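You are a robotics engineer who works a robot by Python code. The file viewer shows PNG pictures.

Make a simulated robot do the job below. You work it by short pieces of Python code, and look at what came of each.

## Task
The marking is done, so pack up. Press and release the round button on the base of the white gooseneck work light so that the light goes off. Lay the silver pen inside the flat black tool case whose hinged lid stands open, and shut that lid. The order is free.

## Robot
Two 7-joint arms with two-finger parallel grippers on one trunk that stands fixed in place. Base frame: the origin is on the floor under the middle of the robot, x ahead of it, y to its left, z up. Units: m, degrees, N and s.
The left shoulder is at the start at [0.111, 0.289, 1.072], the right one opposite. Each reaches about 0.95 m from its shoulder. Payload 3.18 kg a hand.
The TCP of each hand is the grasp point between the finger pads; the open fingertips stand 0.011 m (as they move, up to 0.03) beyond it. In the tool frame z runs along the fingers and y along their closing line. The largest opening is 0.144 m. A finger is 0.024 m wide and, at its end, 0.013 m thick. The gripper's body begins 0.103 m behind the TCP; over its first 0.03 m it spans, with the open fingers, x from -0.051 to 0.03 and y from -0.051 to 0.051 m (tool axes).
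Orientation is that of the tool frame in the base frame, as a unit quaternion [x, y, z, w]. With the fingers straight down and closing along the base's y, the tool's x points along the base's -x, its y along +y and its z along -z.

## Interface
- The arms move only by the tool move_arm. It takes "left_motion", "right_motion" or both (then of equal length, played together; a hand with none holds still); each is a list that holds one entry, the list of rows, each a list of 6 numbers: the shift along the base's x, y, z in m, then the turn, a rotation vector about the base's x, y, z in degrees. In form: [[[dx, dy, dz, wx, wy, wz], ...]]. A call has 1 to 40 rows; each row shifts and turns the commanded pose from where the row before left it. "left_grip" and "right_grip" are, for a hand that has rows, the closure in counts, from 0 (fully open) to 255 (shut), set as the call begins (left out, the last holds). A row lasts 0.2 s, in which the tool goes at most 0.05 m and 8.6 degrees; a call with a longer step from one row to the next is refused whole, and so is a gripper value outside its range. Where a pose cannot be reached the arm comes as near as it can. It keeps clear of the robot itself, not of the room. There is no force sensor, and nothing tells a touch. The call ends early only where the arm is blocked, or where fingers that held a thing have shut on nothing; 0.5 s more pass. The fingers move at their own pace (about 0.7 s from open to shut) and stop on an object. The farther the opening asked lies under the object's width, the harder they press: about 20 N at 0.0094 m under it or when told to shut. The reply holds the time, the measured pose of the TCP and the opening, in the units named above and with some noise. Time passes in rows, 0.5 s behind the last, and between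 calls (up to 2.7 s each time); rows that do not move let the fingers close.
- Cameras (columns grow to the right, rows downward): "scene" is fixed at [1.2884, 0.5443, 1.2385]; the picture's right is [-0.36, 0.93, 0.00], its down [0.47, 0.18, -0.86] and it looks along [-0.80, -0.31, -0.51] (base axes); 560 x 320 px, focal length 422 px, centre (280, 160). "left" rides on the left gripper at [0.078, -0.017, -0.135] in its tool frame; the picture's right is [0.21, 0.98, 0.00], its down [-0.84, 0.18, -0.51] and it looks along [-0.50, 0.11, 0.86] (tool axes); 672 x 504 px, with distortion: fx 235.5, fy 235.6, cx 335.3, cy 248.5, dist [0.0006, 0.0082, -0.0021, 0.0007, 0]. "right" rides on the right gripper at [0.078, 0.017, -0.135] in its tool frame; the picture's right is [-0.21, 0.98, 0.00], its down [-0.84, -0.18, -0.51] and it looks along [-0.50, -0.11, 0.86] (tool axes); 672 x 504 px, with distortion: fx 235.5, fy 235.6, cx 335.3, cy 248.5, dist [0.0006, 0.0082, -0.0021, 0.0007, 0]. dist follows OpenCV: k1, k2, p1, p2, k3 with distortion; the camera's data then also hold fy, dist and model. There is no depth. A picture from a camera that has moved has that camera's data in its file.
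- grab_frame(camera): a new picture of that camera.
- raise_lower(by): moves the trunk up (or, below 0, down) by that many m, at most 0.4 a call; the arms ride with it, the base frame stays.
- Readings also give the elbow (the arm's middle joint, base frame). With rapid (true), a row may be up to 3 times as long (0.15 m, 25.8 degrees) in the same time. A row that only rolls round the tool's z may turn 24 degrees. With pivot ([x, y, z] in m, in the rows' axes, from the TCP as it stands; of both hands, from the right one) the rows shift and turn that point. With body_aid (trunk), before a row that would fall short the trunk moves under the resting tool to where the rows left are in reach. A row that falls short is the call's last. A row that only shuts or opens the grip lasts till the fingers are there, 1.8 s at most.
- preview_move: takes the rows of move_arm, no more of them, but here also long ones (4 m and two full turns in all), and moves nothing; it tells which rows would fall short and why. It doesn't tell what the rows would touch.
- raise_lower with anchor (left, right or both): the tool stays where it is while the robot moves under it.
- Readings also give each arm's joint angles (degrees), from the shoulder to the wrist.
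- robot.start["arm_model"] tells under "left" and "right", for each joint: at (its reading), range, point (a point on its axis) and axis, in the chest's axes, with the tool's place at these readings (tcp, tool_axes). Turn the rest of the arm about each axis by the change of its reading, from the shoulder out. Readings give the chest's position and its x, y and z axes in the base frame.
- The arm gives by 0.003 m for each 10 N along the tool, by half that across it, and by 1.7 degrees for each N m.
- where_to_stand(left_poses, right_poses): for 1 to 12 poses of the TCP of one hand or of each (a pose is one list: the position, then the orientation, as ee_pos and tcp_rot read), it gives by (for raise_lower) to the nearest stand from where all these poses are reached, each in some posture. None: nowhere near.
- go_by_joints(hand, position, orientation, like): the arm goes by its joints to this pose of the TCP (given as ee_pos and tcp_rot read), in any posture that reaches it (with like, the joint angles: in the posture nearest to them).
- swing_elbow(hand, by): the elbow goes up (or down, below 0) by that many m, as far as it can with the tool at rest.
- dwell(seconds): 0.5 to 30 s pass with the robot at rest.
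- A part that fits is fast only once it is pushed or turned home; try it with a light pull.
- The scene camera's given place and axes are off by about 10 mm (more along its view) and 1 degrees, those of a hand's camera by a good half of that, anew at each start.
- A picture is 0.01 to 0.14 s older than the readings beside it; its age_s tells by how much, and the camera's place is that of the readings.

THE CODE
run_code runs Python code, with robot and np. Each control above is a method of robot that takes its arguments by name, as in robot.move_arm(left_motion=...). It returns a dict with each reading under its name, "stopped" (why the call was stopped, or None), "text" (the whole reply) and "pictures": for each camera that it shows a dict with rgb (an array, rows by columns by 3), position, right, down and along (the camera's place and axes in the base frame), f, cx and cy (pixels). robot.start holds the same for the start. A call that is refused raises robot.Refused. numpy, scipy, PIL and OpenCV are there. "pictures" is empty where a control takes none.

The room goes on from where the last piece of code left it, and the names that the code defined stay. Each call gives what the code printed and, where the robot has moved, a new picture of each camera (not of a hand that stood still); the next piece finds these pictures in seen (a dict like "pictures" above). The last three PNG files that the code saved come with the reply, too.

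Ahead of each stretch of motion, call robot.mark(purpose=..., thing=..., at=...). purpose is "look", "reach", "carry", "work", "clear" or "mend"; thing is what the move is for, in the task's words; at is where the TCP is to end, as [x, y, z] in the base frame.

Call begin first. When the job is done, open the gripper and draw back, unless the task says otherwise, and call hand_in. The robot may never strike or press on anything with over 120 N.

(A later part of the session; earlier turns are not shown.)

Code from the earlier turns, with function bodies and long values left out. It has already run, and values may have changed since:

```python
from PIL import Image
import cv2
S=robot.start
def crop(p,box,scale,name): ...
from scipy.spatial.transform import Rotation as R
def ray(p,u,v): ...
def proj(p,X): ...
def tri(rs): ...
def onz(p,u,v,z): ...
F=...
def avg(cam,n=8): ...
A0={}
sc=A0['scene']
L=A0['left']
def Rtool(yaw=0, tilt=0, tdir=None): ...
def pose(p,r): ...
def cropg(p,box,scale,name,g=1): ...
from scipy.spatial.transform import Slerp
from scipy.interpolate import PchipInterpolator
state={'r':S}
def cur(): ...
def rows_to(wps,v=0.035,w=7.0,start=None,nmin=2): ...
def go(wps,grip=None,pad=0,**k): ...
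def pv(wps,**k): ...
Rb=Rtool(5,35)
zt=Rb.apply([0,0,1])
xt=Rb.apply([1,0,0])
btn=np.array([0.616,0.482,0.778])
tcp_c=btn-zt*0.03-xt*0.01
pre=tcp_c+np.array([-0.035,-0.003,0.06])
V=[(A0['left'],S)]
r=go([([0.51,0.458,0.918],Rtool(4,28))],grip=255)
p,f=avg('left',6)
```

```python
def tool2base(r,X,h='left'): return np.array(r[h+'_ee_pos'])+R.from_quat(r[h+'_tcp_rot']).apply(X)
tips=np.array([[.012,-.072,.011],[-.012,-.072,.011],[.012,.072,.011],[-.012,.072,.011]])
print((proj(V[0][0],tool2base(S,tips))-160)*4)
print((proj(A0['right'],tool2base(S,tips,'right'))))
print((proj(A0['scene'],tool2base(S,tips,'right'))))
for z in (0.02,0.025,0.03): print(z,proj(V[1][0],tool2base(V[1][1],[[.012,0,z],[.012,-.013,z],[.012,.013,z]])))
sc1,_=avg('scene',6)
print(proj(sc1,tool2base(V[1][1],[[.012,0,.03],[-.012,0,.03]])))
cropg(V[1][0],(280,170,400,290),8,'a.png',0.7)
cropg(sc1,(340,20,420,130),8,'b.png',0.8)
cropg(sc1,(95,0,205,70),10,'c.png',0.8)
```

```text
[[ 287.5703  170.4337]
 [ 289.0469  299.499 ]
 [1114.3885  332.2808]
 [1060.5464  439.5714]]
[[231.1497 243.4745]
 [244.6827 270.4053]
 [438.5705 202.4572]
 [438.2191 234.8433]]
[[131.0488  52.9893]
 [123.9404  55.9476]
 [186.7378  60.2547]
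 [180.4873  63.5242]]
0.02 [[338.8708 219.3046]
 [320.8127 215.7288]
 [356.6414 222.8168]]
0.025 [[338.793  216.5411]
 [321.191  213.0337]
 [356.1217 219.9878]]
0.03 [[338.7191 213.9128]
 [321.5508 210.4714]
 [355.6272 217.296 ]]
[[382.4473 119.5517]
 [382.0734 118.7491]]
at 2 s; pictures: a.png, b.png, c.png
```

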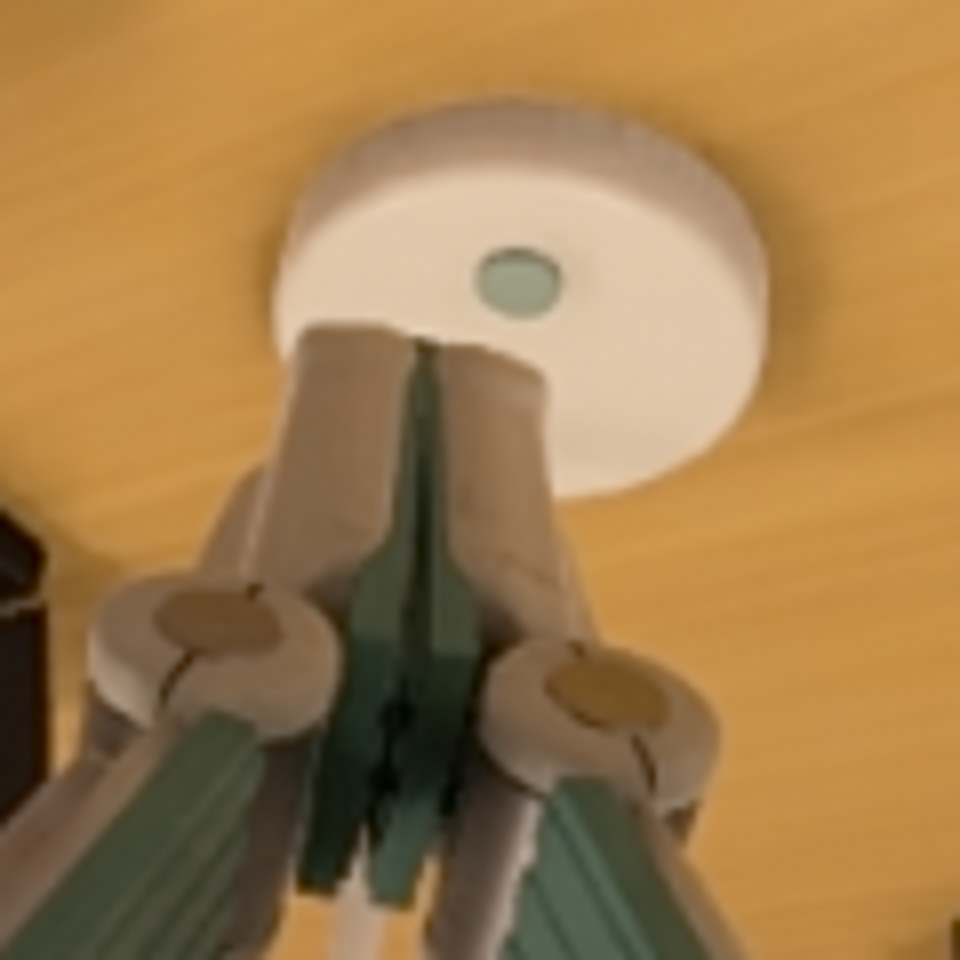

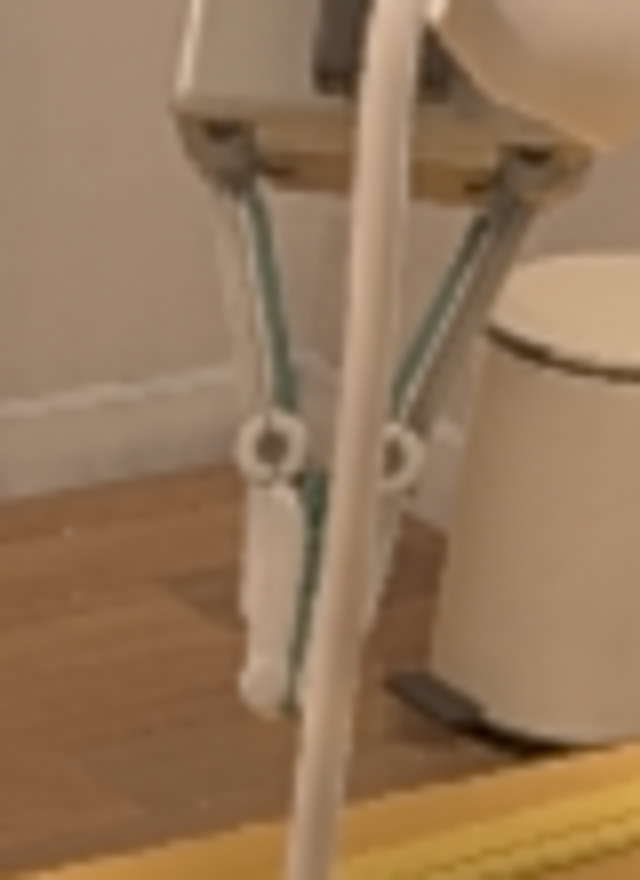

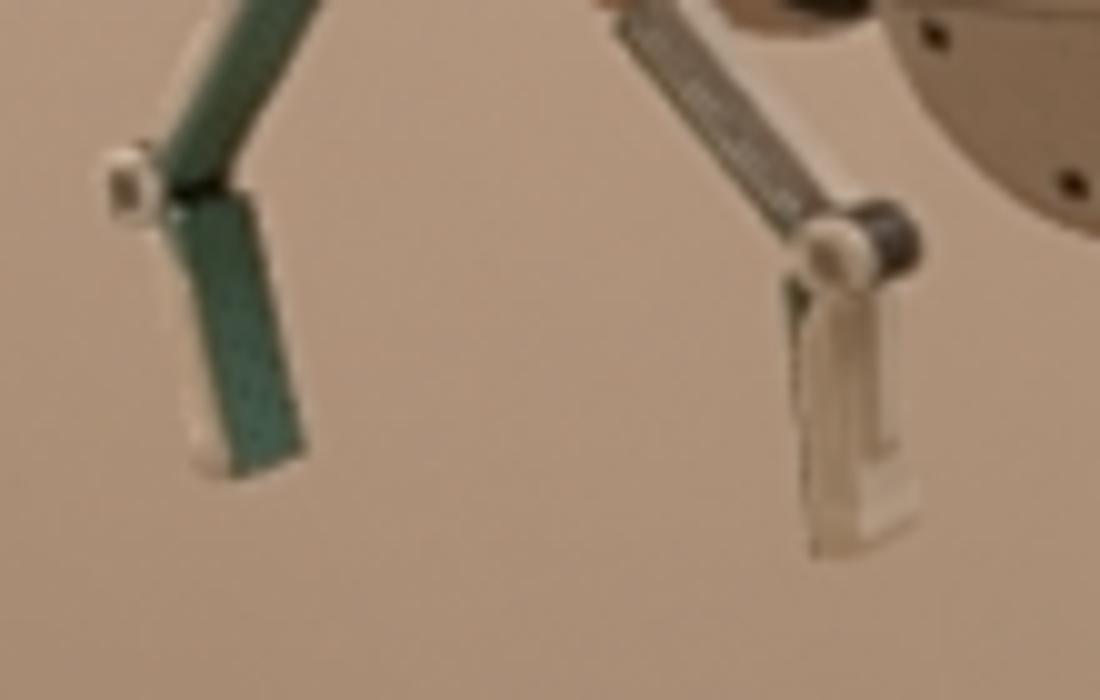

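```python
from scipy.optimize import least_squares
views={'s':('scene',A0['scene']),'r0':('right',A0['right']),'l0':('left',V[0][0]),'l1':('left',V[1][0])}
obs={}
def add(name,view,uv): obs.setdefault(name,{})[view]=np.array(uv,float)
def blob(p,uv,rad):
    im=np.asarray(p['rgb'],float);u,v=uv
    for _ in range(4):
        yy,xx=np.mgrid[0:im.shape[0],0:im.shape[1]]+0.5
        w=np.clip(im[...,0]-130,0,60)*((xx-u)**2+(yy-v)**2<rad**2)*(im[...,2]>90)
        if w.sum()==0: return np.array(uv)
        u,v=(w*xx).sum()/w.sum(),(w*yy).sum()/w.sum()
    return np.array([u,v])
cs=lambda x,y:(140+x/4,100+y/4); cr=lambda x,y:(400+x/4,130+y/4); cl=lambda x,y:(160+x/4,160+y/4); c2=lambda x,y:(x/2,y/2)
fl0=[(332,261),(281,305),(382,330),(418,327),(461,269),(497,192),(533,296),(368,401),(621,214)]
fl1=[(287,96),(262,150),(366,189),(398,190),(421,122),None,(498,163),(378,262),(574,57)]
fs=[(563,212),(504,229),(583,247),(618,249),(670,223),(713,192),(728,241),(545,289),None]
fr=[(553,85),(528,118),(568,110),(584,102),(615,60),None,None,(552.5,148.7),None]
for i in range(9):
    n='f%d'%(i+1)
    add(n,'l0',blob(views['l0'][1],cl(*fl0[i]),4.5))
    if fl1[i]:add(n,'l1',blob(views['l1'][1],c2(*fl1[i]),9))
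    if fs[i]:add(n,'s',blob(views['s'][1],cs(*fs[i]),4))
    if fr[i]:add(n,'r0',blob(views['r0'][1],fr[i],8))
for k,f in F.items():
    if k in('lid_l','case_fl','case_fr','penend'):continue
    for c,xy in f.items(): add(k,{'scene':'s','right':'r0','left':'l0'}[c],{'scene':cs,'right':cr,'left':cl}[c](*xy))
for k,xy in dict(clothA=(355,316),clothB=(171,166),string=(462,359),pentip=(156,344),ch1=(998,35),ch3=(1095,70),clothC=(756,34),string2=(726,206)).items(): add(k,'l1',c2(*xy))
add('button','l1',(280+519/8,170+287/8));add('button','l0',(220+895/7,260+255/7));add('clothC','l0',cl(780,187));add('string2','l0',cl(773,314))
# finger observations: (view, reading, hand, sx, y, closed?, uv)
fobs=[('l0',S,'left',1,-.0719,0,(227.75,200)),('l0',S,'left',-1,-.0719,0,(228.5,230.75)),('l0',S,'left',1,.0719,0,(429.5,240.25)),('l0',S,'left',-1,.0719,0,(417.25,265)),
('l1',V[1][1],'left',1,0,1,(333.4,212.5)),
('r0',S,'right',1,.0718,0,(446,202)),('r0',S,'right',-1,.0718,0,(444.5,235)),('r0',S,'right',1,-.0718,0,(229,244)),('r0',S,'right',-1,-.0718,0,(242,271)),
('s',S,'right',1,-.0718,0,(125.8,45.3)),('s',S,'right',-1,-.0718,0,(118.3,47.8)),('s',S,'right',-1,.0718,0,(176.3,55.8)),('s',V[1][1],'left',1,0,1,(376.3,109.4))]
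def corr(p,d):
    M=np.array([p['right'],p['down'],p['along']]).T
    M=R.from_matrix(M).as_matrix()
    q=dict(p);q['position']=np.array(p['position'])+M@d[:3]
    M2=M@R.from_rotvec(d[3:]).as_matrix();q['right'],q['down'],q['along']=M2.T
    return q
cams=['scene','left','right']
def BA(verbose=True):
    global CAL,PT,CV,FZ
    names=[n for n in obs if len(obs[n])>1];vn=list(views)
    X0=[tri([ray(views[v][1],*uv) for v,uv in obs[n].items()])[0] for n in names]
    k0=21+6*len(vn)
    x0=np.r_[np.zeros(18),.012,.011,.03,np.zeros(6*len(vn)),np.ravel(X0)]
    def cv(x): return {v:corr(p,x[6*cams.index(c):6*cams.index(c)+6]+x[21+6*vn.index(v):27+6*vn.index(v)]) for v,(c,p) in views.items()}
    def res(x):
        C=cv(x);X=x[k0:].reshape(-1,3);out=[]
        for v in vn:
            idx=[i for i,n in enumerate(names) if v in obs[n]]
            if idx: out.append(((proj(C[v],X[idx])-np.array([obs[names[i]][v] for i in idx]))/0.5).ravel())
        for v,r,h,sx,y,c,uv in fobs:
            out.append((proj(C[v],tool2base(r,[sx*x[18],y,x[20] if c else x[19]],h))[0]-uv)/1.0)
        out.append(x[:18]/np.r_[.01,.01,.015,[.017]*3,[.005]*3,[.01]*3,[.005]*3,[.01]*3])
        out.append((x[18:21]-[.012,.011,.03])/[.001,.0007,.002])
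        out.append(x[21:k0]/np.tile([.0003]*3+[.001]*3,len(vn)))
        return np.concatenate(out)
    s=least_squares(res,x0,loss='soft_l1',x_scale=0.001)
    x=s.x;CAL={c:x[6*i:6*i+6] for i,c in enumerate(cams)};CV=cv(x);FZ=x[18:21]
    sd=np.sqrt(np.diag(np.linalg.inv(s.jac.T@s.jac)))
    PT=dict(zip(names,x[k0:].reshape(-1,3)))
    print('rms',np.sqrt(np.mean(s.fun**2)),CAL,FZ,sd[18:21])
    if verbose:
        for i,n in enumerate(names): print(n,PT[n],sd[k0+3*i:k0+3*i+3],{v:round(float(np.linalg.norm(proj(CV[v],PT[n])[0]-uv)),1) for v,uv in obs[n].items()})
        print([np.round(proj(CV[v],tool2base(r,[sx*x[18],y,x[20] if c else x[19]],h))[0]-uv,1) for v,r,h,sx,y,c,uv in fobs])
BA()
```

```text
rms 0.5453663484605212 {'scene': array([ 0.0036,  0.004 , -0.0111, -0.0189,  0.0064,  0.0096]), 'left': array([ 0.0058,  0.0021, -0.006 , -0.0047, -0.0073, -0.0019]), 'right': array([-0.0025, -0.0029,  0.0065, -0.018 ,  0.0074,  0.0013])} [0.0116 0.0103 0.03  ] [0.0003 0.001  0.0015]
f1 [0.5168 0.2556 0.7462] [0.0016 0.0008 0.0015] {'l0': 0.1, 'l1': 0.0, 's': 0.0, 'r0': 0.1}
f2 [0.5469 0.2313 0.7462] [0.0016 0.0009 0.0015] {'l0': 0.1, 'l1': 0.1, 's': 0.1, 'r0': 0.1}
f3 [0.55   0.2805 0.7465] [0.0016 0.0008 0.0015] {'l0': 0.1, 'l1': 0.1, 's': 0.1, 'r0': 0.1}
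f4 [0.5449 0.2984 0.7464] [0.0016 0.0008 0.0015] {'l0': 0.1, 'l1': 0.1, 's': 0.1, 'r0': 0.1}
f5 [0.5076 0.3173 0.7464] [0.0016 0.0008 0.0016] {'l0': 0.1, 'l1': 0.0, 's': 0.2, 'r0': 0.1}
f6 [0.465  0.3301 0.7458] [0.0018 0.001  0.002 ] {'l0': 0.0, 's': 0.1}
f7 [0.515  0.3528 0.746 ] [0.0016 0.0008 0.0018] {'l0': 0.1, 'l1': 0.1, 's': 0.1}
f8 [0.5956 0.2743 0.7458] [0.0018 0.0009 0.0018] {'l0': 0.3, 'l1': 0.4, 's': 1.2, 'r0': 2.1}
f9 [0.4625 0.3881 0.7473] [0.0024 0.0012 0.0057] {'l0': 0.2, 'l1': 0.1}
clothA [0.6461 0.2458 0.7463] [0.0018 0.0009 0.0017] {'s': 0.6, 'r0': 0.2, 'l0': 0.4, 'l1': 0.3}
clothB [0.5729 0.1762 0.7458] [0.0017 0.0009 0.0015] {'s': 0.2, 'r0': 0.4, 'l1': 0.2}
string [0.6596 0.318  0.7481] [0.0018 0.0009 0.0017] {'s': 0.4, 'r0': 0.3, 'l0': 0.2, 'l1': 0.1}
pentip [0.7271 0.0814 0.752 ] [0.0019 0.0011 0.0019] {'s': 0.1, 'r0': 0.1, 'l1': 0.1}
button [0.6315 0.4908 0.7683] [0.002  0.001  0.0018] {'s': 0.1, 'l0': 0.1, 'l1': 0.0}
pole [0.6768 0.4879 0.7645] [0.0023 0.0012 0.002 ] {'s': 0.0, 'l0': 0.1}
ch1 [0.4112 0.5467 0.7497] [0.0015 0.0011 0.0023] {'s': 0.2, 'l0': 0.5, 'l1': 0.1}
ch2 [0.3737 0.5676 0.7501] [0.0016 0.0014 0.0025] {'s': 0.2, 'l0': 0.1}
ch3 [0.4102 0.5887 0.7507] [0.0015 0.0014 0.0023] {'s': 0.4, 'l0': 0.4, 'l1': 0.0}
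pencil [0.3839 0.5004 0.7485] [0.0016 0.0013 0.0024] {'s': 0.4, 'l0': 0.3}
clothC [0.4381 0.4599 0.7346] [0.0024 0.001  0.0081] {'l1': 0.1, 'l0': 0.3}
string2 [0.493  0.4681 0.7594] [0.0084 0.0025 0.0173] {'l1': 0.1, 'l0': 0.2}
[array([0.9, 0.4]), array([ 0.8, -0. ]), array([-0.5, -0.4]), array([-0.4,  0.3]), array([-0.4, -0.3]), array([-0.4, -0.3]), array([-0.2, -0.7]), array([-0.4,  0.4]), array([0.6, 0.2]), array([ 0.4, -0.4]), array([ 1.1, -0. ]), array([-0.6, -1. ]), array([-0.1, -0.3])]
at 2 s; pictures: none, as the robot has not moved
```

```python
del obs['f8']
btn=PT['button'].copy()
Rb=Rtool(5,35)
tcp_c=btn-Rb.apply([0.011,0,0.03])
robot.mark(purpose="reach",thing="round button on the base of the work light",at=tcp_c.tolist())
pre=tcp_c+[-0.003,0,0.02];print(pre)
r=go([(pre,Rb)],v=0.03)
p,f=avg('left',6);V.append((p,r));views['l2']=('left',p)
sc2,_=avg('scene',6)
crop(p,(0,0,672,504),2,'a.png')
cropg(p,(270,140,390,260),8,'b.png',0.8)
cropg(sc2,(320,0,460,240),5,'c.png')
q=corr(p,CAL['left'])
for n in PT: print(n,proj(q,PT[n])[0]*2)
```

```text
[0.6204 0.4901 0.8191]
time_s: 4.0
left_ee_pos: [0.621, 0.4886, 0.8191]
left_tcp_rot: [-0.042, 0.952, 0.015, 0.303]
left_opening: 0.0
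left_joint angles: [-16.8, 109.9, 15.4, 118.3, 74.3, -48.9, 74.6]
left_elbow: [0.2098, 0.6269, 1.1646]
right_ee_pos: [0.5525, -0.0325, 0.9773]
right_tcp_rot: [0.0, 1.0, -0.001, 0.0]
right_opening: 0.1436
right_joint angles: [133.3, 14.3, -98.5, 91.2, -98.6, 106.8, -139.4]
right_elbow: [0.4363, -0.3474, 1.2292]
left joints allow a turn about the tool's z of: [310.0, -100.0]
trunk travel left (down, up): [-0.157, 0.213]
chest position: [0.0924, 0.0001, 1.0783]
chest axes: [[0.9558, 0.0, -0.2941], [0.0, 1.0, 0.0], [0.2941, 0.0, 0.9558]]
f1 [-6230.3216 -5123.117 ]
f2 [-2259.9431 -1489.2915]
f3 [-571.6412 -480.9846]
f4 [-403.5098 -432.9738]
f5 [-1496.2065 -1927.4281]
f6 [ -83934.3028 -124114.3427]
f7 [-150.1964 -635.8619]
f8 [-99.5191   3.8799]
f9 [ -4364.6103 -13537.9303]
clothA [-15.0094 171.1252]
clothB [-2625.4184 -1299.9274]
string [253.8443 277.8142]
pentip [-395.5441  206.9228]
button [670.4853 387.6609]
pole [642.7975 432.9581]
ch1 [  854654.9656 -1006476.188 ]
ch2 [-712571.8579  711405.5036]
ch3 [ 281234.5324 -224603.9913]
pencil [-98573.7154 204879.1461]
clothC [  4188.6213 -22736.4106]
string2 [ 775.9355 -305.2904]
at 4 s; pictures: scene, left, a.png, b.png, c.png
```

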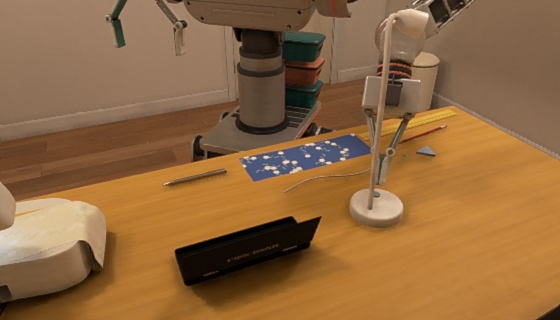

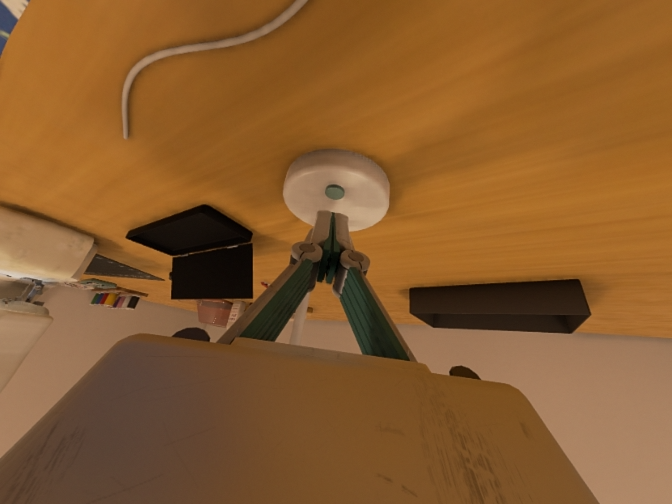

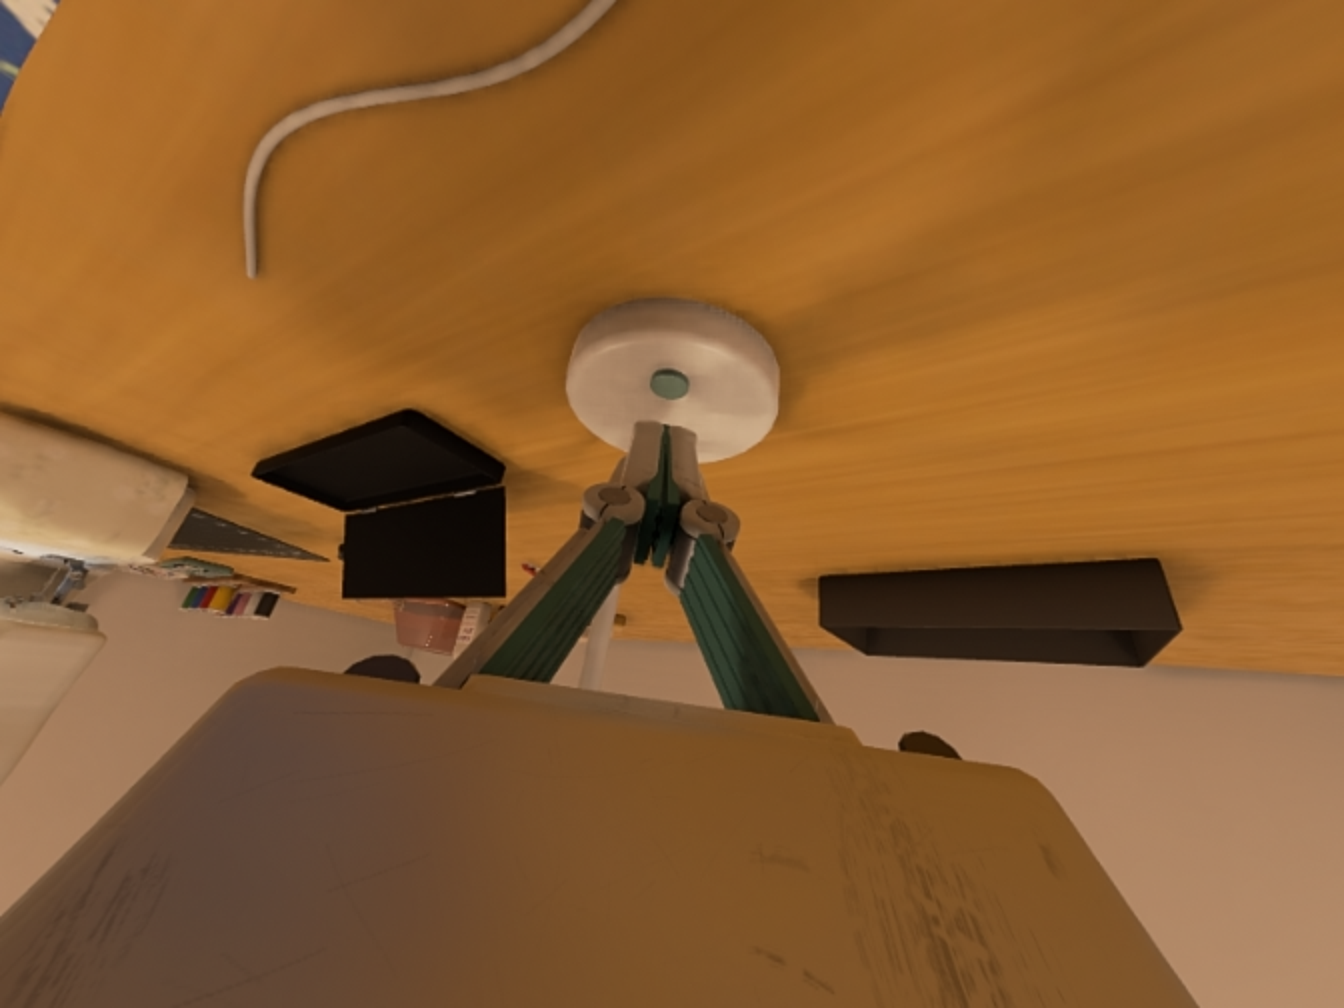

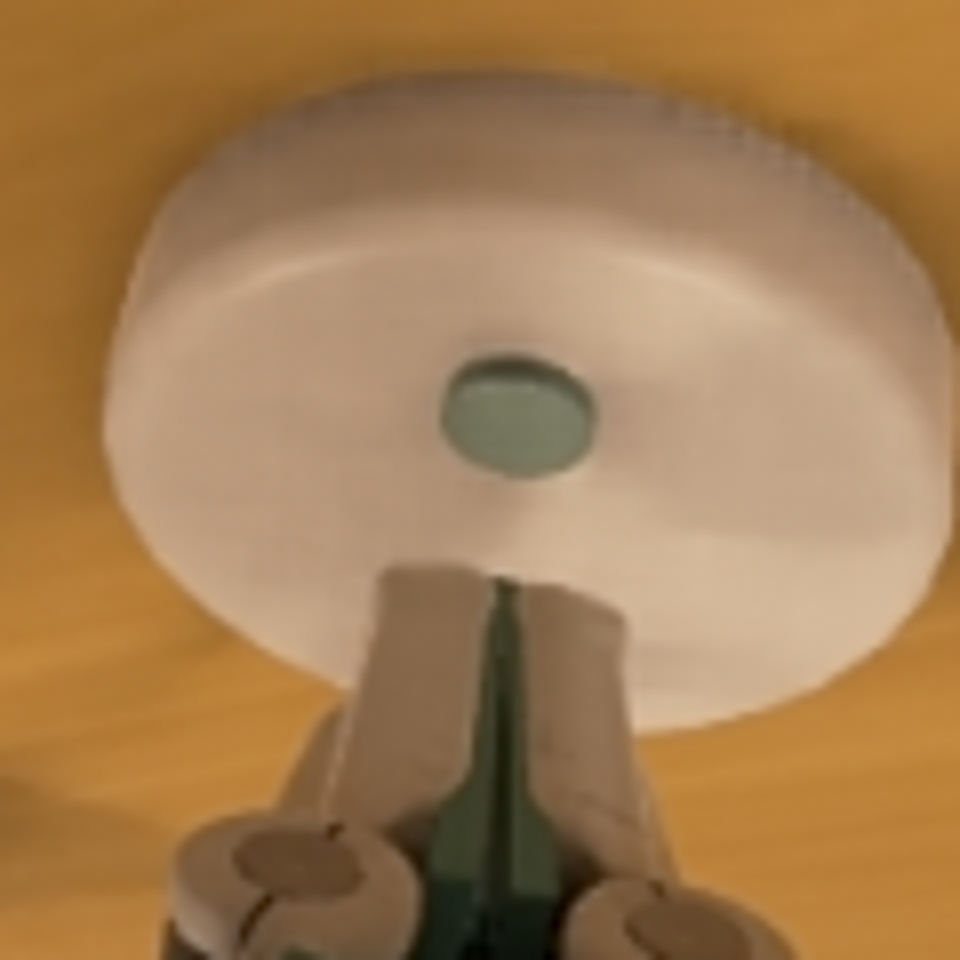

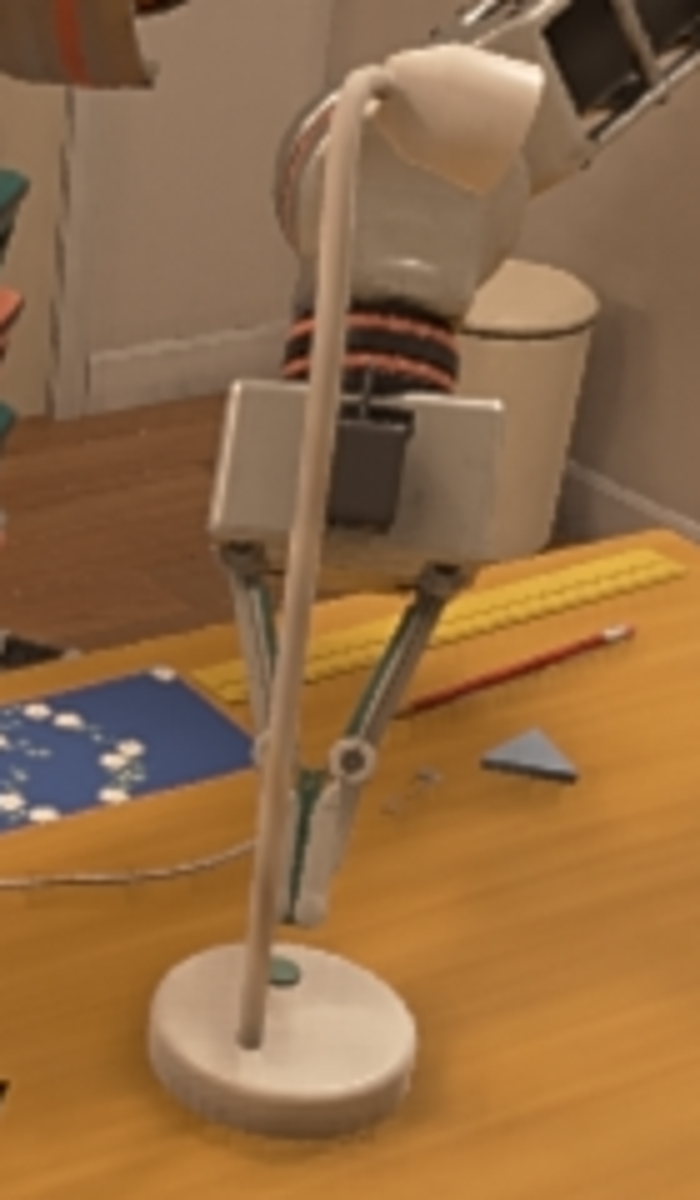

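```python
add('button','l2',(270+519/8,140+425/8));add('string','l2',c2(252,276))
add('lidTL','l2',c2(506,597));add('lidTR','l2',c2(342,598));add('lidBL','l2',c2(505,487));add('lidBR','l2',c2(345,515))
add('lidTR','l1',c2(437,586));add('lidBL','l1',c2(572,491));add('lidBR','l1',c2(440,526))
add('lidTL','s',(160+1130/7,200+114/7));add('lidTR','s',(160+167/7,200+396/7));add('lidBL','r0',(470+890/6,210+252/6))
for n,a,b in [('box1',(1026,534),(1159,558)),('box2',(1047,631),(1182,628)),('box3',(843,643),(866,655))]:
    pass
fobs.append(('s',V[2][1],'left',1,0,1,(320+293/5,924/5)))
BA()
print('edge now',tool2base(V[2][1],[FZ[0],0,FZ[2]]))
```

```text
rms 0.4125422978947021 {'scene': array([ 0.003 ,  0.0048, -0.0101, -0.0176,  0.0069,  0.0098]), 'left': array([ 0.0059,  0.0023, -0.006 , -0.0032, -0.0082, -0.0015]), 'right': array([-0.0022, -0.0025,  0.0066, -0.0153,  0.0058,  0.0008])} [0.0116 0.0103 0.03  ] [0.0003 0.001  0.0014]
f1 [0.5163 0.2553 0.7462] [0.0012 0.0008 0.0014] {'l0': 0.0, 'l1': 0.0, 's': 0.0, 'r0': 0.0}
f2 [0.5463 0.231  0.7462] [0.0012 0.0008 0.0013] {'l0': 0.0, 'l1': 0.1, 's': 0.2, 'r0': 0.1}
f3 [0.5495 0.2801 0.7464] [0.0012 0.0007 0.0013] {'l0': 0.1, 'l1': 0.0, 's': 0.1, 'r0': 0.1}
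f4 [0.5444 0.298  0.7464] [0.0013 0.0007 0.0014] {'l0': 0.1, 'l1': 0.0, 's': 0.1, 'r0': 0.0}
f5 [0.5072 0.317  0.7464] [0.0012 0.0007 0.0014] {'l0': 0.1, 'l1': 0.1, 's': 0.2, 'r0': 0.1}
f6 [0.4646 0.3299 0.746 ] [0.0015 0.001  0.0019] {'l0': 0.0, 's': 0.0}
f7 [0.5146 0.3526 0.7461] [0.0013 0.0007 0.0016] {'l0': 0.1, 'l1': 0.1, 's': 0.1}
f9 [0.4622 0.3878 0.747 ] [0.0022 0.0011 0.0056] {'l0': 0.2, 'l1': 0.1}
clothA [0.6455 0.2454 0.7461] [0.0014 0.0008 0.0014] {'s': 0.6, 'r0': 0.2, 'l0': 0.4, 'l1': 0.3}
clothB [0.5723 0.1759 0.7459] [0.0013 0.0008 0.0014] {'s': 0.2, 'r0': 0.3, 'l1': 0.2}
string [0.6589 0.3174 0.7479] [0.0013 0.0007 0.0012] {'s': 0.4, 'r0': 0.2, 'l0': 0.2, 'l1': 0.1, 'l2': 0.1}
pentip [0.7263 0.081  0.7519] [0.0015 0.0009 0.0015] {'s': 0.0, 'r0': 0.2, 'l1': 0.2}
button [0.631  0.4903 0.7681] [0.0016 0.0007 0.0014] {'s': 0.1, 'l0': 0.0, 'l1': 0.1, 'l2': 0.1}
pole [0.6763 0.4874 0.7644] [0.0019 0.001  0.0016] {'s': 0.0, 'l0': 0.0}
ch1 [0.411  0.5464 0.75  ] [0.0012 0.001  0.0021] {'s': 0.3, 'l0': 0.5, 'l1': 0.1}
ch2 [0.3734 0.5672 0.7504] [0.0014 0.0012 0.0023] {'s': 0.2, 'l0': 0.1}
ch3 [0.41   0.5884 0.751 ] [0.0012 0.0012 0.0021] {'s': 0.5, 'l0': 0.4, 'l1': 0.1}
pencil [0.3836 0.5    0.7488] [0.0014 0.0012 0.0022] {'s': 0.4, 'l0': 0.3}
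clothC [0.4379 0.4597 0.7342] [0.0023 0.001  0.0081] {'l1': 0.1, 'l0': 0.3}
string2 [0.4935 0.4681 0.7578] [0.0083 0.0025 0.0172] {'l1': 0.1, 'l0': 0.2}
lidTL [0.808  0.4311 0.8325] [0.0024 0.0009 0.0013] {'l2': 0.1, 's': 0.1}
lidTR [0.9544 0.281  0.8324] [0.002  0.0012 0.0018] {'l2': 0.2, 'l1': 0.4, 's': 0.0}
lidBL [0.7917 0.4132 0.762 ] [0.0019 0.0009 0.0015] {'l2': 0.1, 'l1': 0.2, 'r0': 0.0}
lidBR [0.9406 0.262  0.7625] [0.0074 0.0031 0.003 ] {'l2': 0.0, 'l1': 0.0}
[array([0.9, 0.4]), array([0.9, 0. ]), array([-0.4, -0.4]), array([-0.3,  0.3]), array([-0.2, -0.2]), array([-0.4, -0.3]), array([-0.1, -0.6]), array([-0.4,  0.3]), array([0.6, 0.3]), array([ 0.3, -0.3]), array([1. , 0.1]), array([-0.6, -0.9]), array([ 0.1, -0.2]), array([-1.5, -0.1])]
edge now [0.6288 0.4894 0.7879]
at 4 s; pictures: none, as the robot has not moved
```

```python
edge=tool2base(V[2][1],[0.011,0,0.03]);p0,r0=cur()
tgt=p0+(np.array([0.631,0.4900,0.762])-edge)
robot.mark(purpose="work",thing="round button on the base of the work light",at=tgt.tolist())
d=tgt-p0;print(d)
rows=[[d[0]*.6,d[1]*.6,-0.009,0,0,0],[d[0]*.4,d[1]*.4,-0.008,0,0,0]]+[[0,0,(d[2]+0.017)/3,0,0,0]]*3
r=robot.move_arm(left_motion=[rows]);state['r']=r;print(r['text'])
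p,f=avg('left',4);sc3,_=avg('scene',6)
cropg(p,(270,150,390,270),8,'b.png',0.8)
cropg(sc3,(320,0,460,240),5,'c.png')
print(tool2base(r,[0.011,0,0.03]))
```

```text
[ 0.0017  0.0006 -0.0263]
time_s: 5.4
left_ee_pos: [0.6219, 0.4909, 0.7986]
left_tcp_rot: [-0.041, 0.951, 0.015, 0.307]
left_opening: 0.0
left_joint angles: [-21.8, 110.3, 16.8, 117.4, 68.9, -46.4, 77.6]
left_elbow: [0.218, 0.6278, 1.1569]
right_ee_pos: [0.5523, -0.0324, 0.978]
right_tcp_rot: [0.0, 1.0, -0.001, 0.0]
right_opening: 0.144
right_joint angles: [133.1, 14.3, -98.5, 91.1, -98.6, 106.7, -139.4]
right_elbow: [0.4337, -0.3463, 1.2267]
left joints allow a turn about the tool's z of: [320.0, -100.0]
trunk travel left (down, up): [-0.157, 0.213]
chest position: [0.091, -0.0007, 1.0776]
chest axes: [[0.9564, 0.0002, -0.2922], [0.0, 1.0, 0.0005], [0.2922, -0.0005, 0.9564]]
[0.6305 0.4918 0.7678]
at 5 s; pictures: scene, left, b.png, c.png
```

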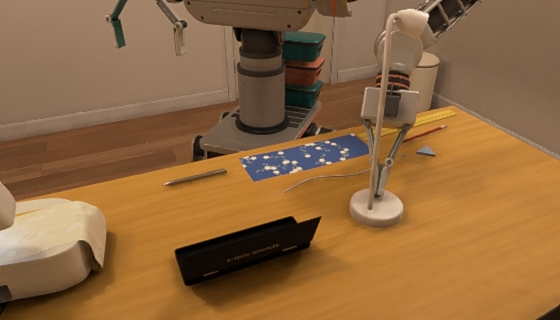

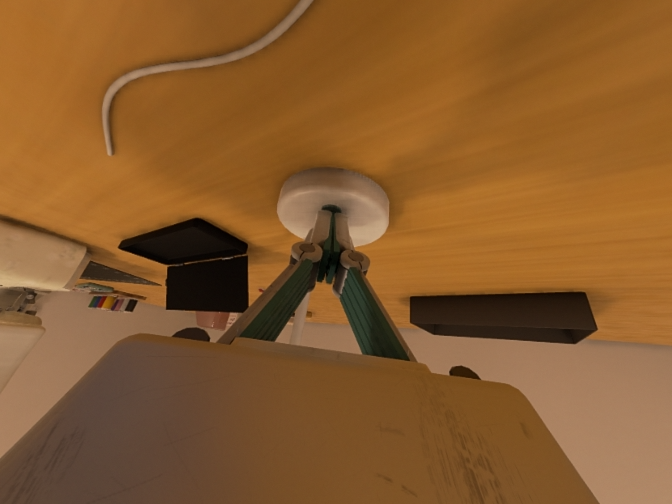

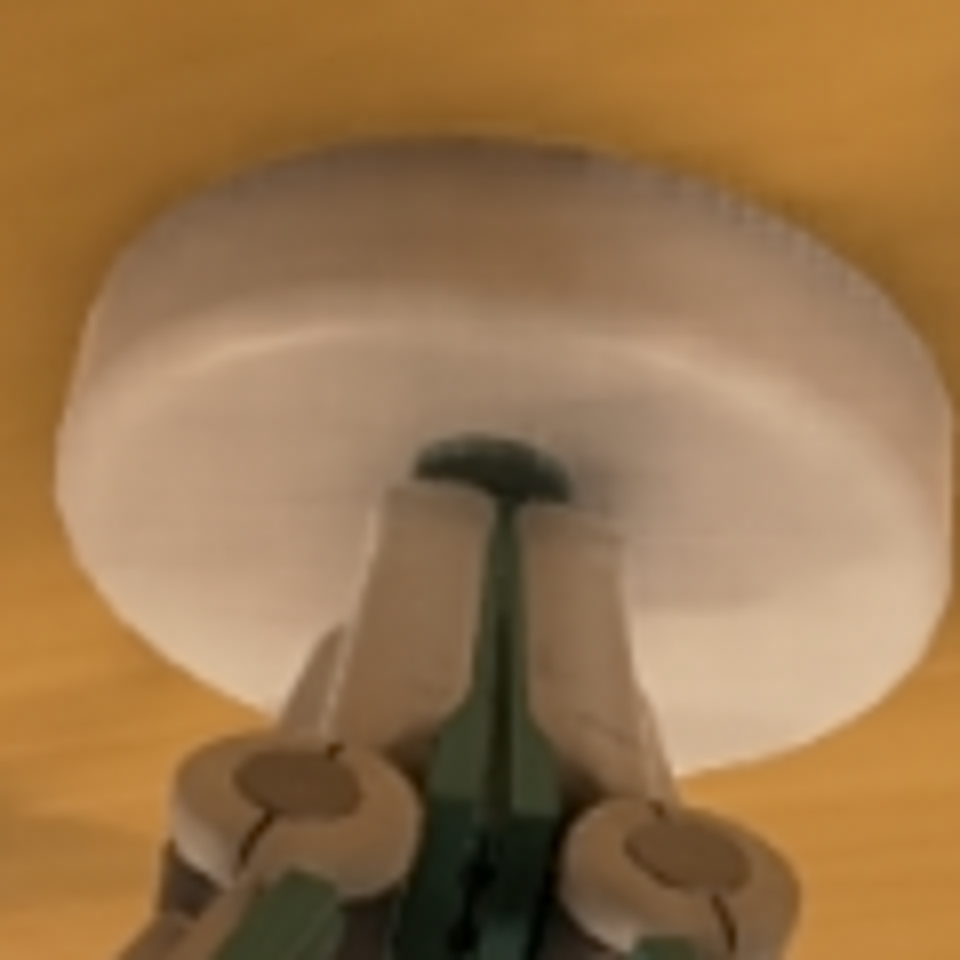

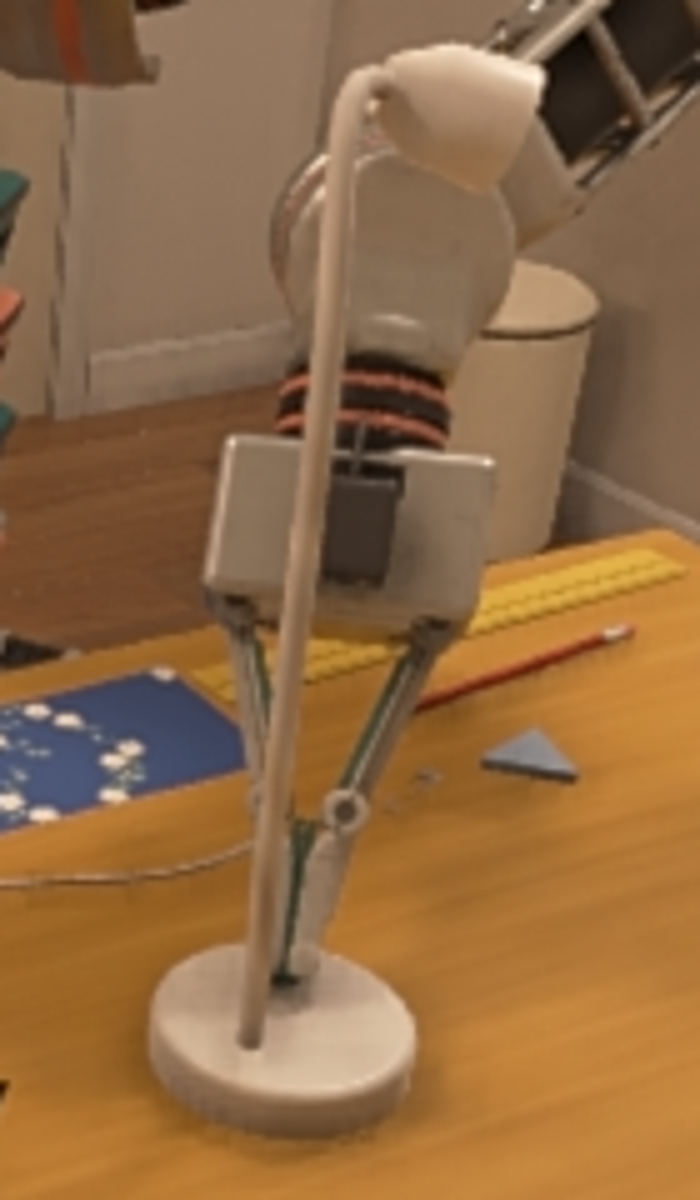

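```python
p_press=p
def ratio(a,b,name,gain=4,scale=2):
    x=cv2.GaussianBlur(np.asarray(a['rgb'],float).sum(2),(0,0),1)+5;y=cv2.GaussianBlur(np.asarray(b['rgb'],float).sum(2),(0,0),1)+5
    l=np.log(y/x);print('median',np.median(l));l-=np.median(l)
    im=Image.fromarray(np.clip(128+l*gain*255,0,255).astype(np.uint8));im.resize((im.width*scale,im.height*scale)).save(name)
ratio(sc2,sc3,'a.png')
def overlay(p,pts,box,scale,name,g=0.8,lines=()):
    im=Image.fromarray((255*(np.asarray(p['rgb'],float)/255)**g).astype(np.uint8)).crop(box)
    im=np.array(im.resize((int(im.width*scale),int(im.height*scale)),Image.BICUBIC))
    cols=[(255,0,0),(0,80,255),(0,255,0),(255,255,0),(255,0,255)]
    for i,X in enumerate(pts):
        for u in (proj(p,X)-box[:2])*scale: cv2.circle(im,(int(u[0]),int(u[1])),2,cols[i%5],-1)
    for i,X in enumerate(lines):
        u=((proj(p,X)-box[:2])*scale).astype(np.int32);cv2.polylines(im,[u],False,cols[i%5],1,cv2.LINE_AA)
    Image.fromarray(im).save(name)
th=np.linspace(0,2*np.pi,24)
circ=lambda c,rad:np.array(c)+rad*np.c_[np.cos(th),np.sin(th),0*th]
b=PT['button']
overlay(CV['l2'],[circ(b,.0078),circ(b-[0,0,.003],.0078)],(310,175,360,225),16,'b.png')
overlay(corr(p_press,CAL['left']),[circ(b,.0078),circ(b-[0,0,.003],.0078)],(310,185,360,235),16,'c.png')
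```

```text
median -1.4156959115339992e-05
at 5 s; pictures: a.png, b.png, c.png
```

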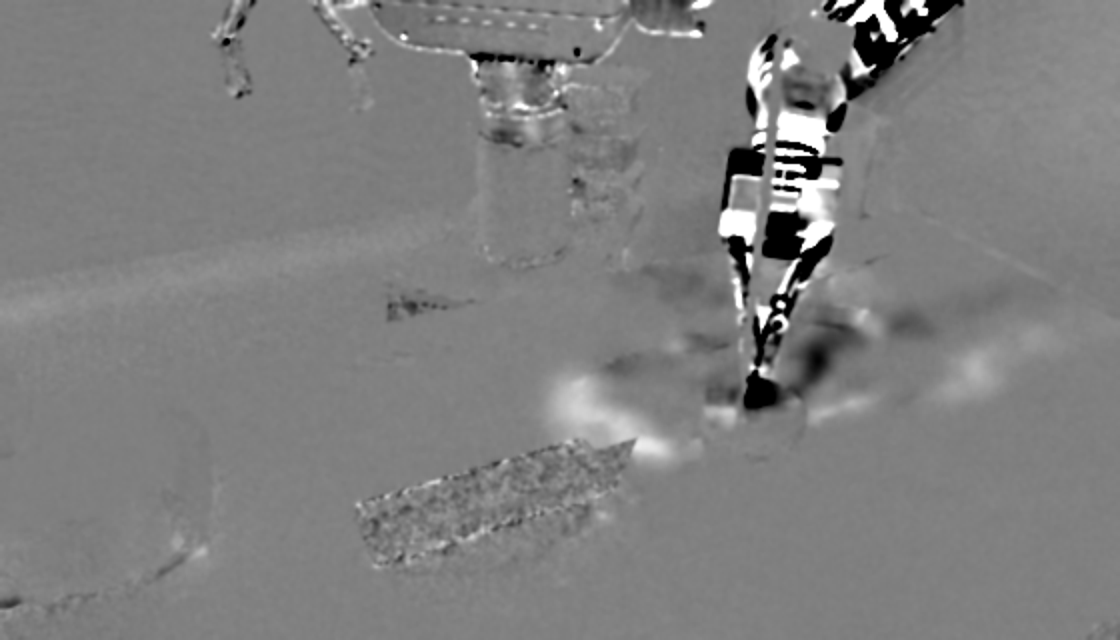

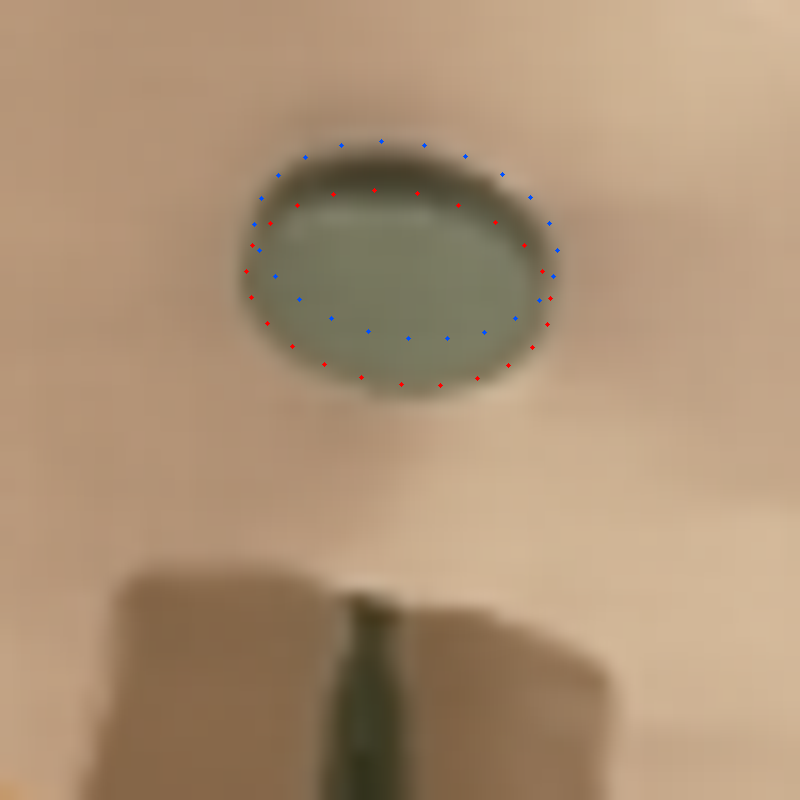

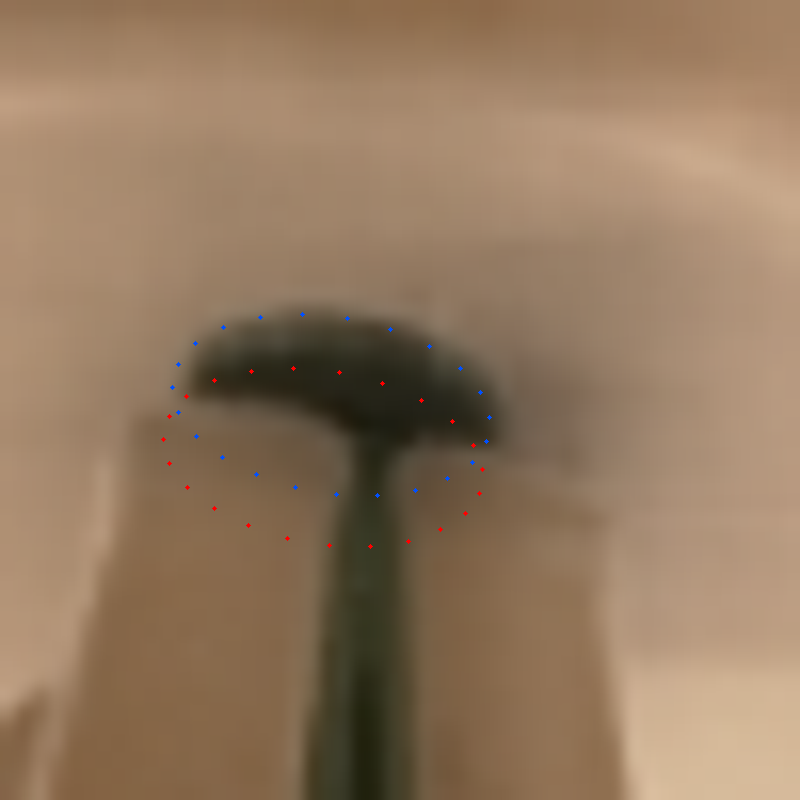

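```python
robot.mark(purpose="clear",thing="round button on the base of the work light",at=[0.619,0.489,0.82])
rows=[[0,0,0.008,0,0,0],[-0.0007,-0.0003,0.010,0,0,0],[-0.001,-0.0003,0.0083,0,0,0]]
r=robot.move_arm(left_motion=[rows]);state['r']=r;print(r['text'])
p4,f=avg('left',6);sc4,_=avg('scene',6)
ratio(sc2,sc4,'a.png');ratio(V[2][0],p4,'b.png',scale=1)
cropg(sc4,(320,0,460,240),5,'c.png')
```

```text
time_s: 6.6
left_ee_pos: [0.6215, 0.4894, 0.8204]
left_tcp_rot: [-0.043, 0.952, 0.014, 0.304]
left_opening: 0.0
left_joint angles: [-16.3, 110.0, 14.9, 118.4, 74.2, -48.6, 74.7]
left_elbow: [0.2103, 0.6277, 1.1652]
right_ee_pos: [0.5537, -0.0323, 0.9779]
right_tcp_rot: [0.0, 1.0, -0.001, 0.0]
right_opening: 0.1434
right_joint angles: [133.4, 14.3, -98.5, 91.2, -98.6, 106.8, -139.4]
right_elbow: [0.4329, -0.3495, 1.2277]
left joints allow a turn about the tool's z of: [310.0, -100.0]
trunk travel left (down, up): [-0.157, 0.213]
chest position: [0.0921, -0.0001, 1.0768]
chest axes: [[0.9557, 0.0, -0.2943], [0.0, 1.0, 0.0], [0.2943, 0.0, 0.9557]]
median 1.6022856831035478e-05
median -0.018899197967952405
at 7 s; pictures: scene, left, a.png, b.png, c.png
```

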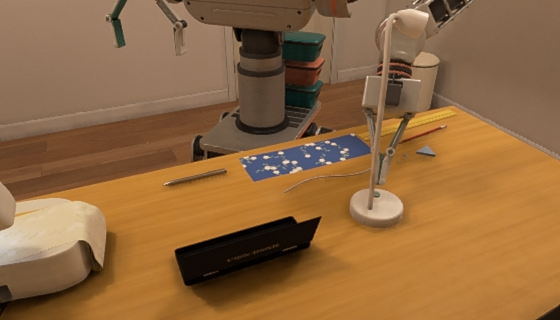

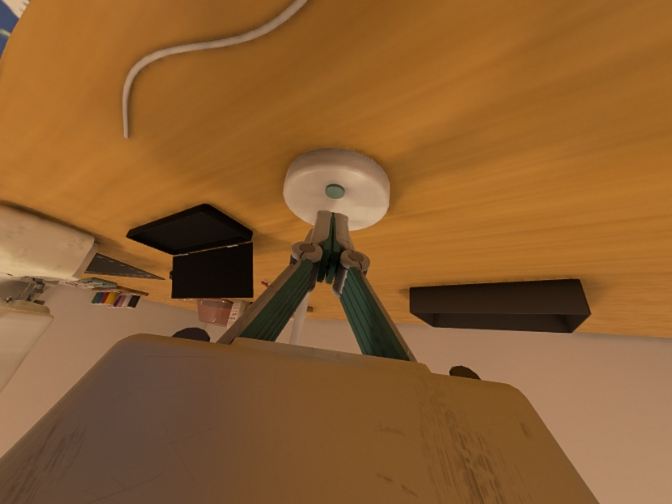

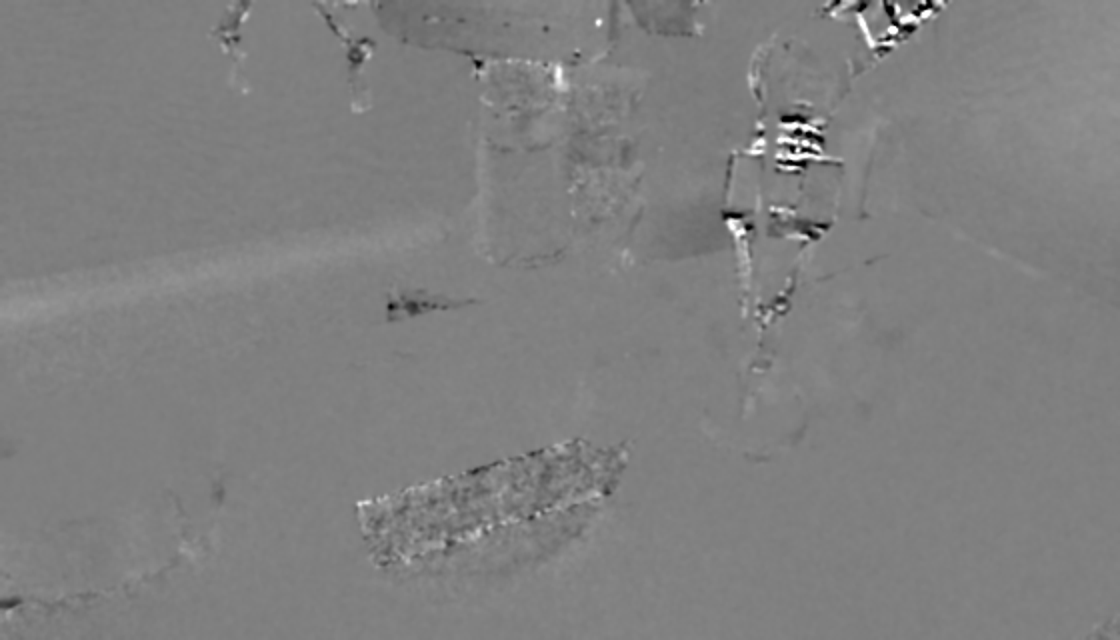

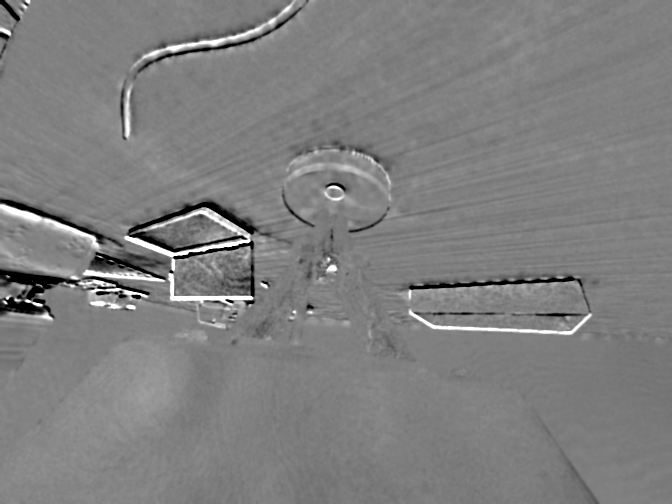

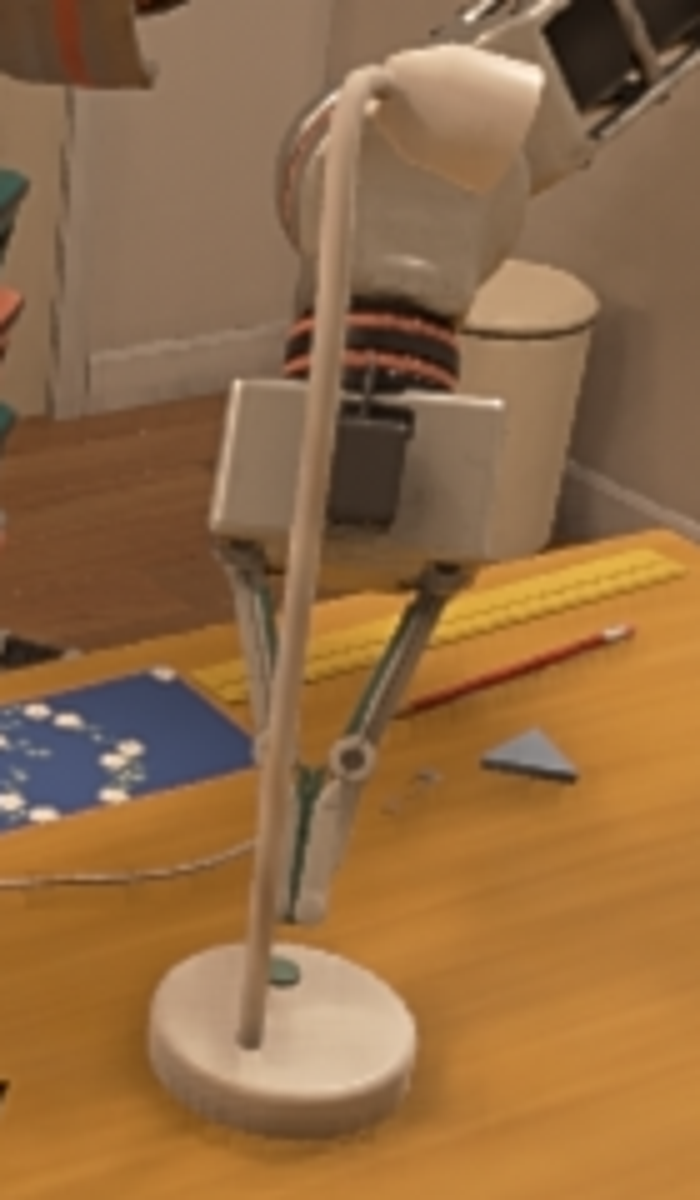

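```python
def tile(ps,box,scale,name,g=1):
    ims=[Image.fromarray((255*(np.asarray(p['rgb'],float)/255)**g).astype(np.uint8)).crop(box) for p in ps]
    ims=[np.array(i.resize((i.width*scale,i.height*scale),Image.LANCZOS)) for i in ims]
    Image.fromarray(np.vstack([np.hstack(ims[:2]),np.hstack(ims[2:])]) if len(ims)==4 else np.hstack(ims)).save(name)
tile([A0['scene'],sc2,sc3,sc4],(378,0,442,48),11,'a.png',1.6)
ratio(sc3,sc4,'b.png',gain=15);ratio(sc2,sc4,'c.png',gain=15)
```

```text
median 2.642760789217063e-05
median 1.6022856831035478e-05
at 7 s; pictures: a.png, b.png, c.png
```

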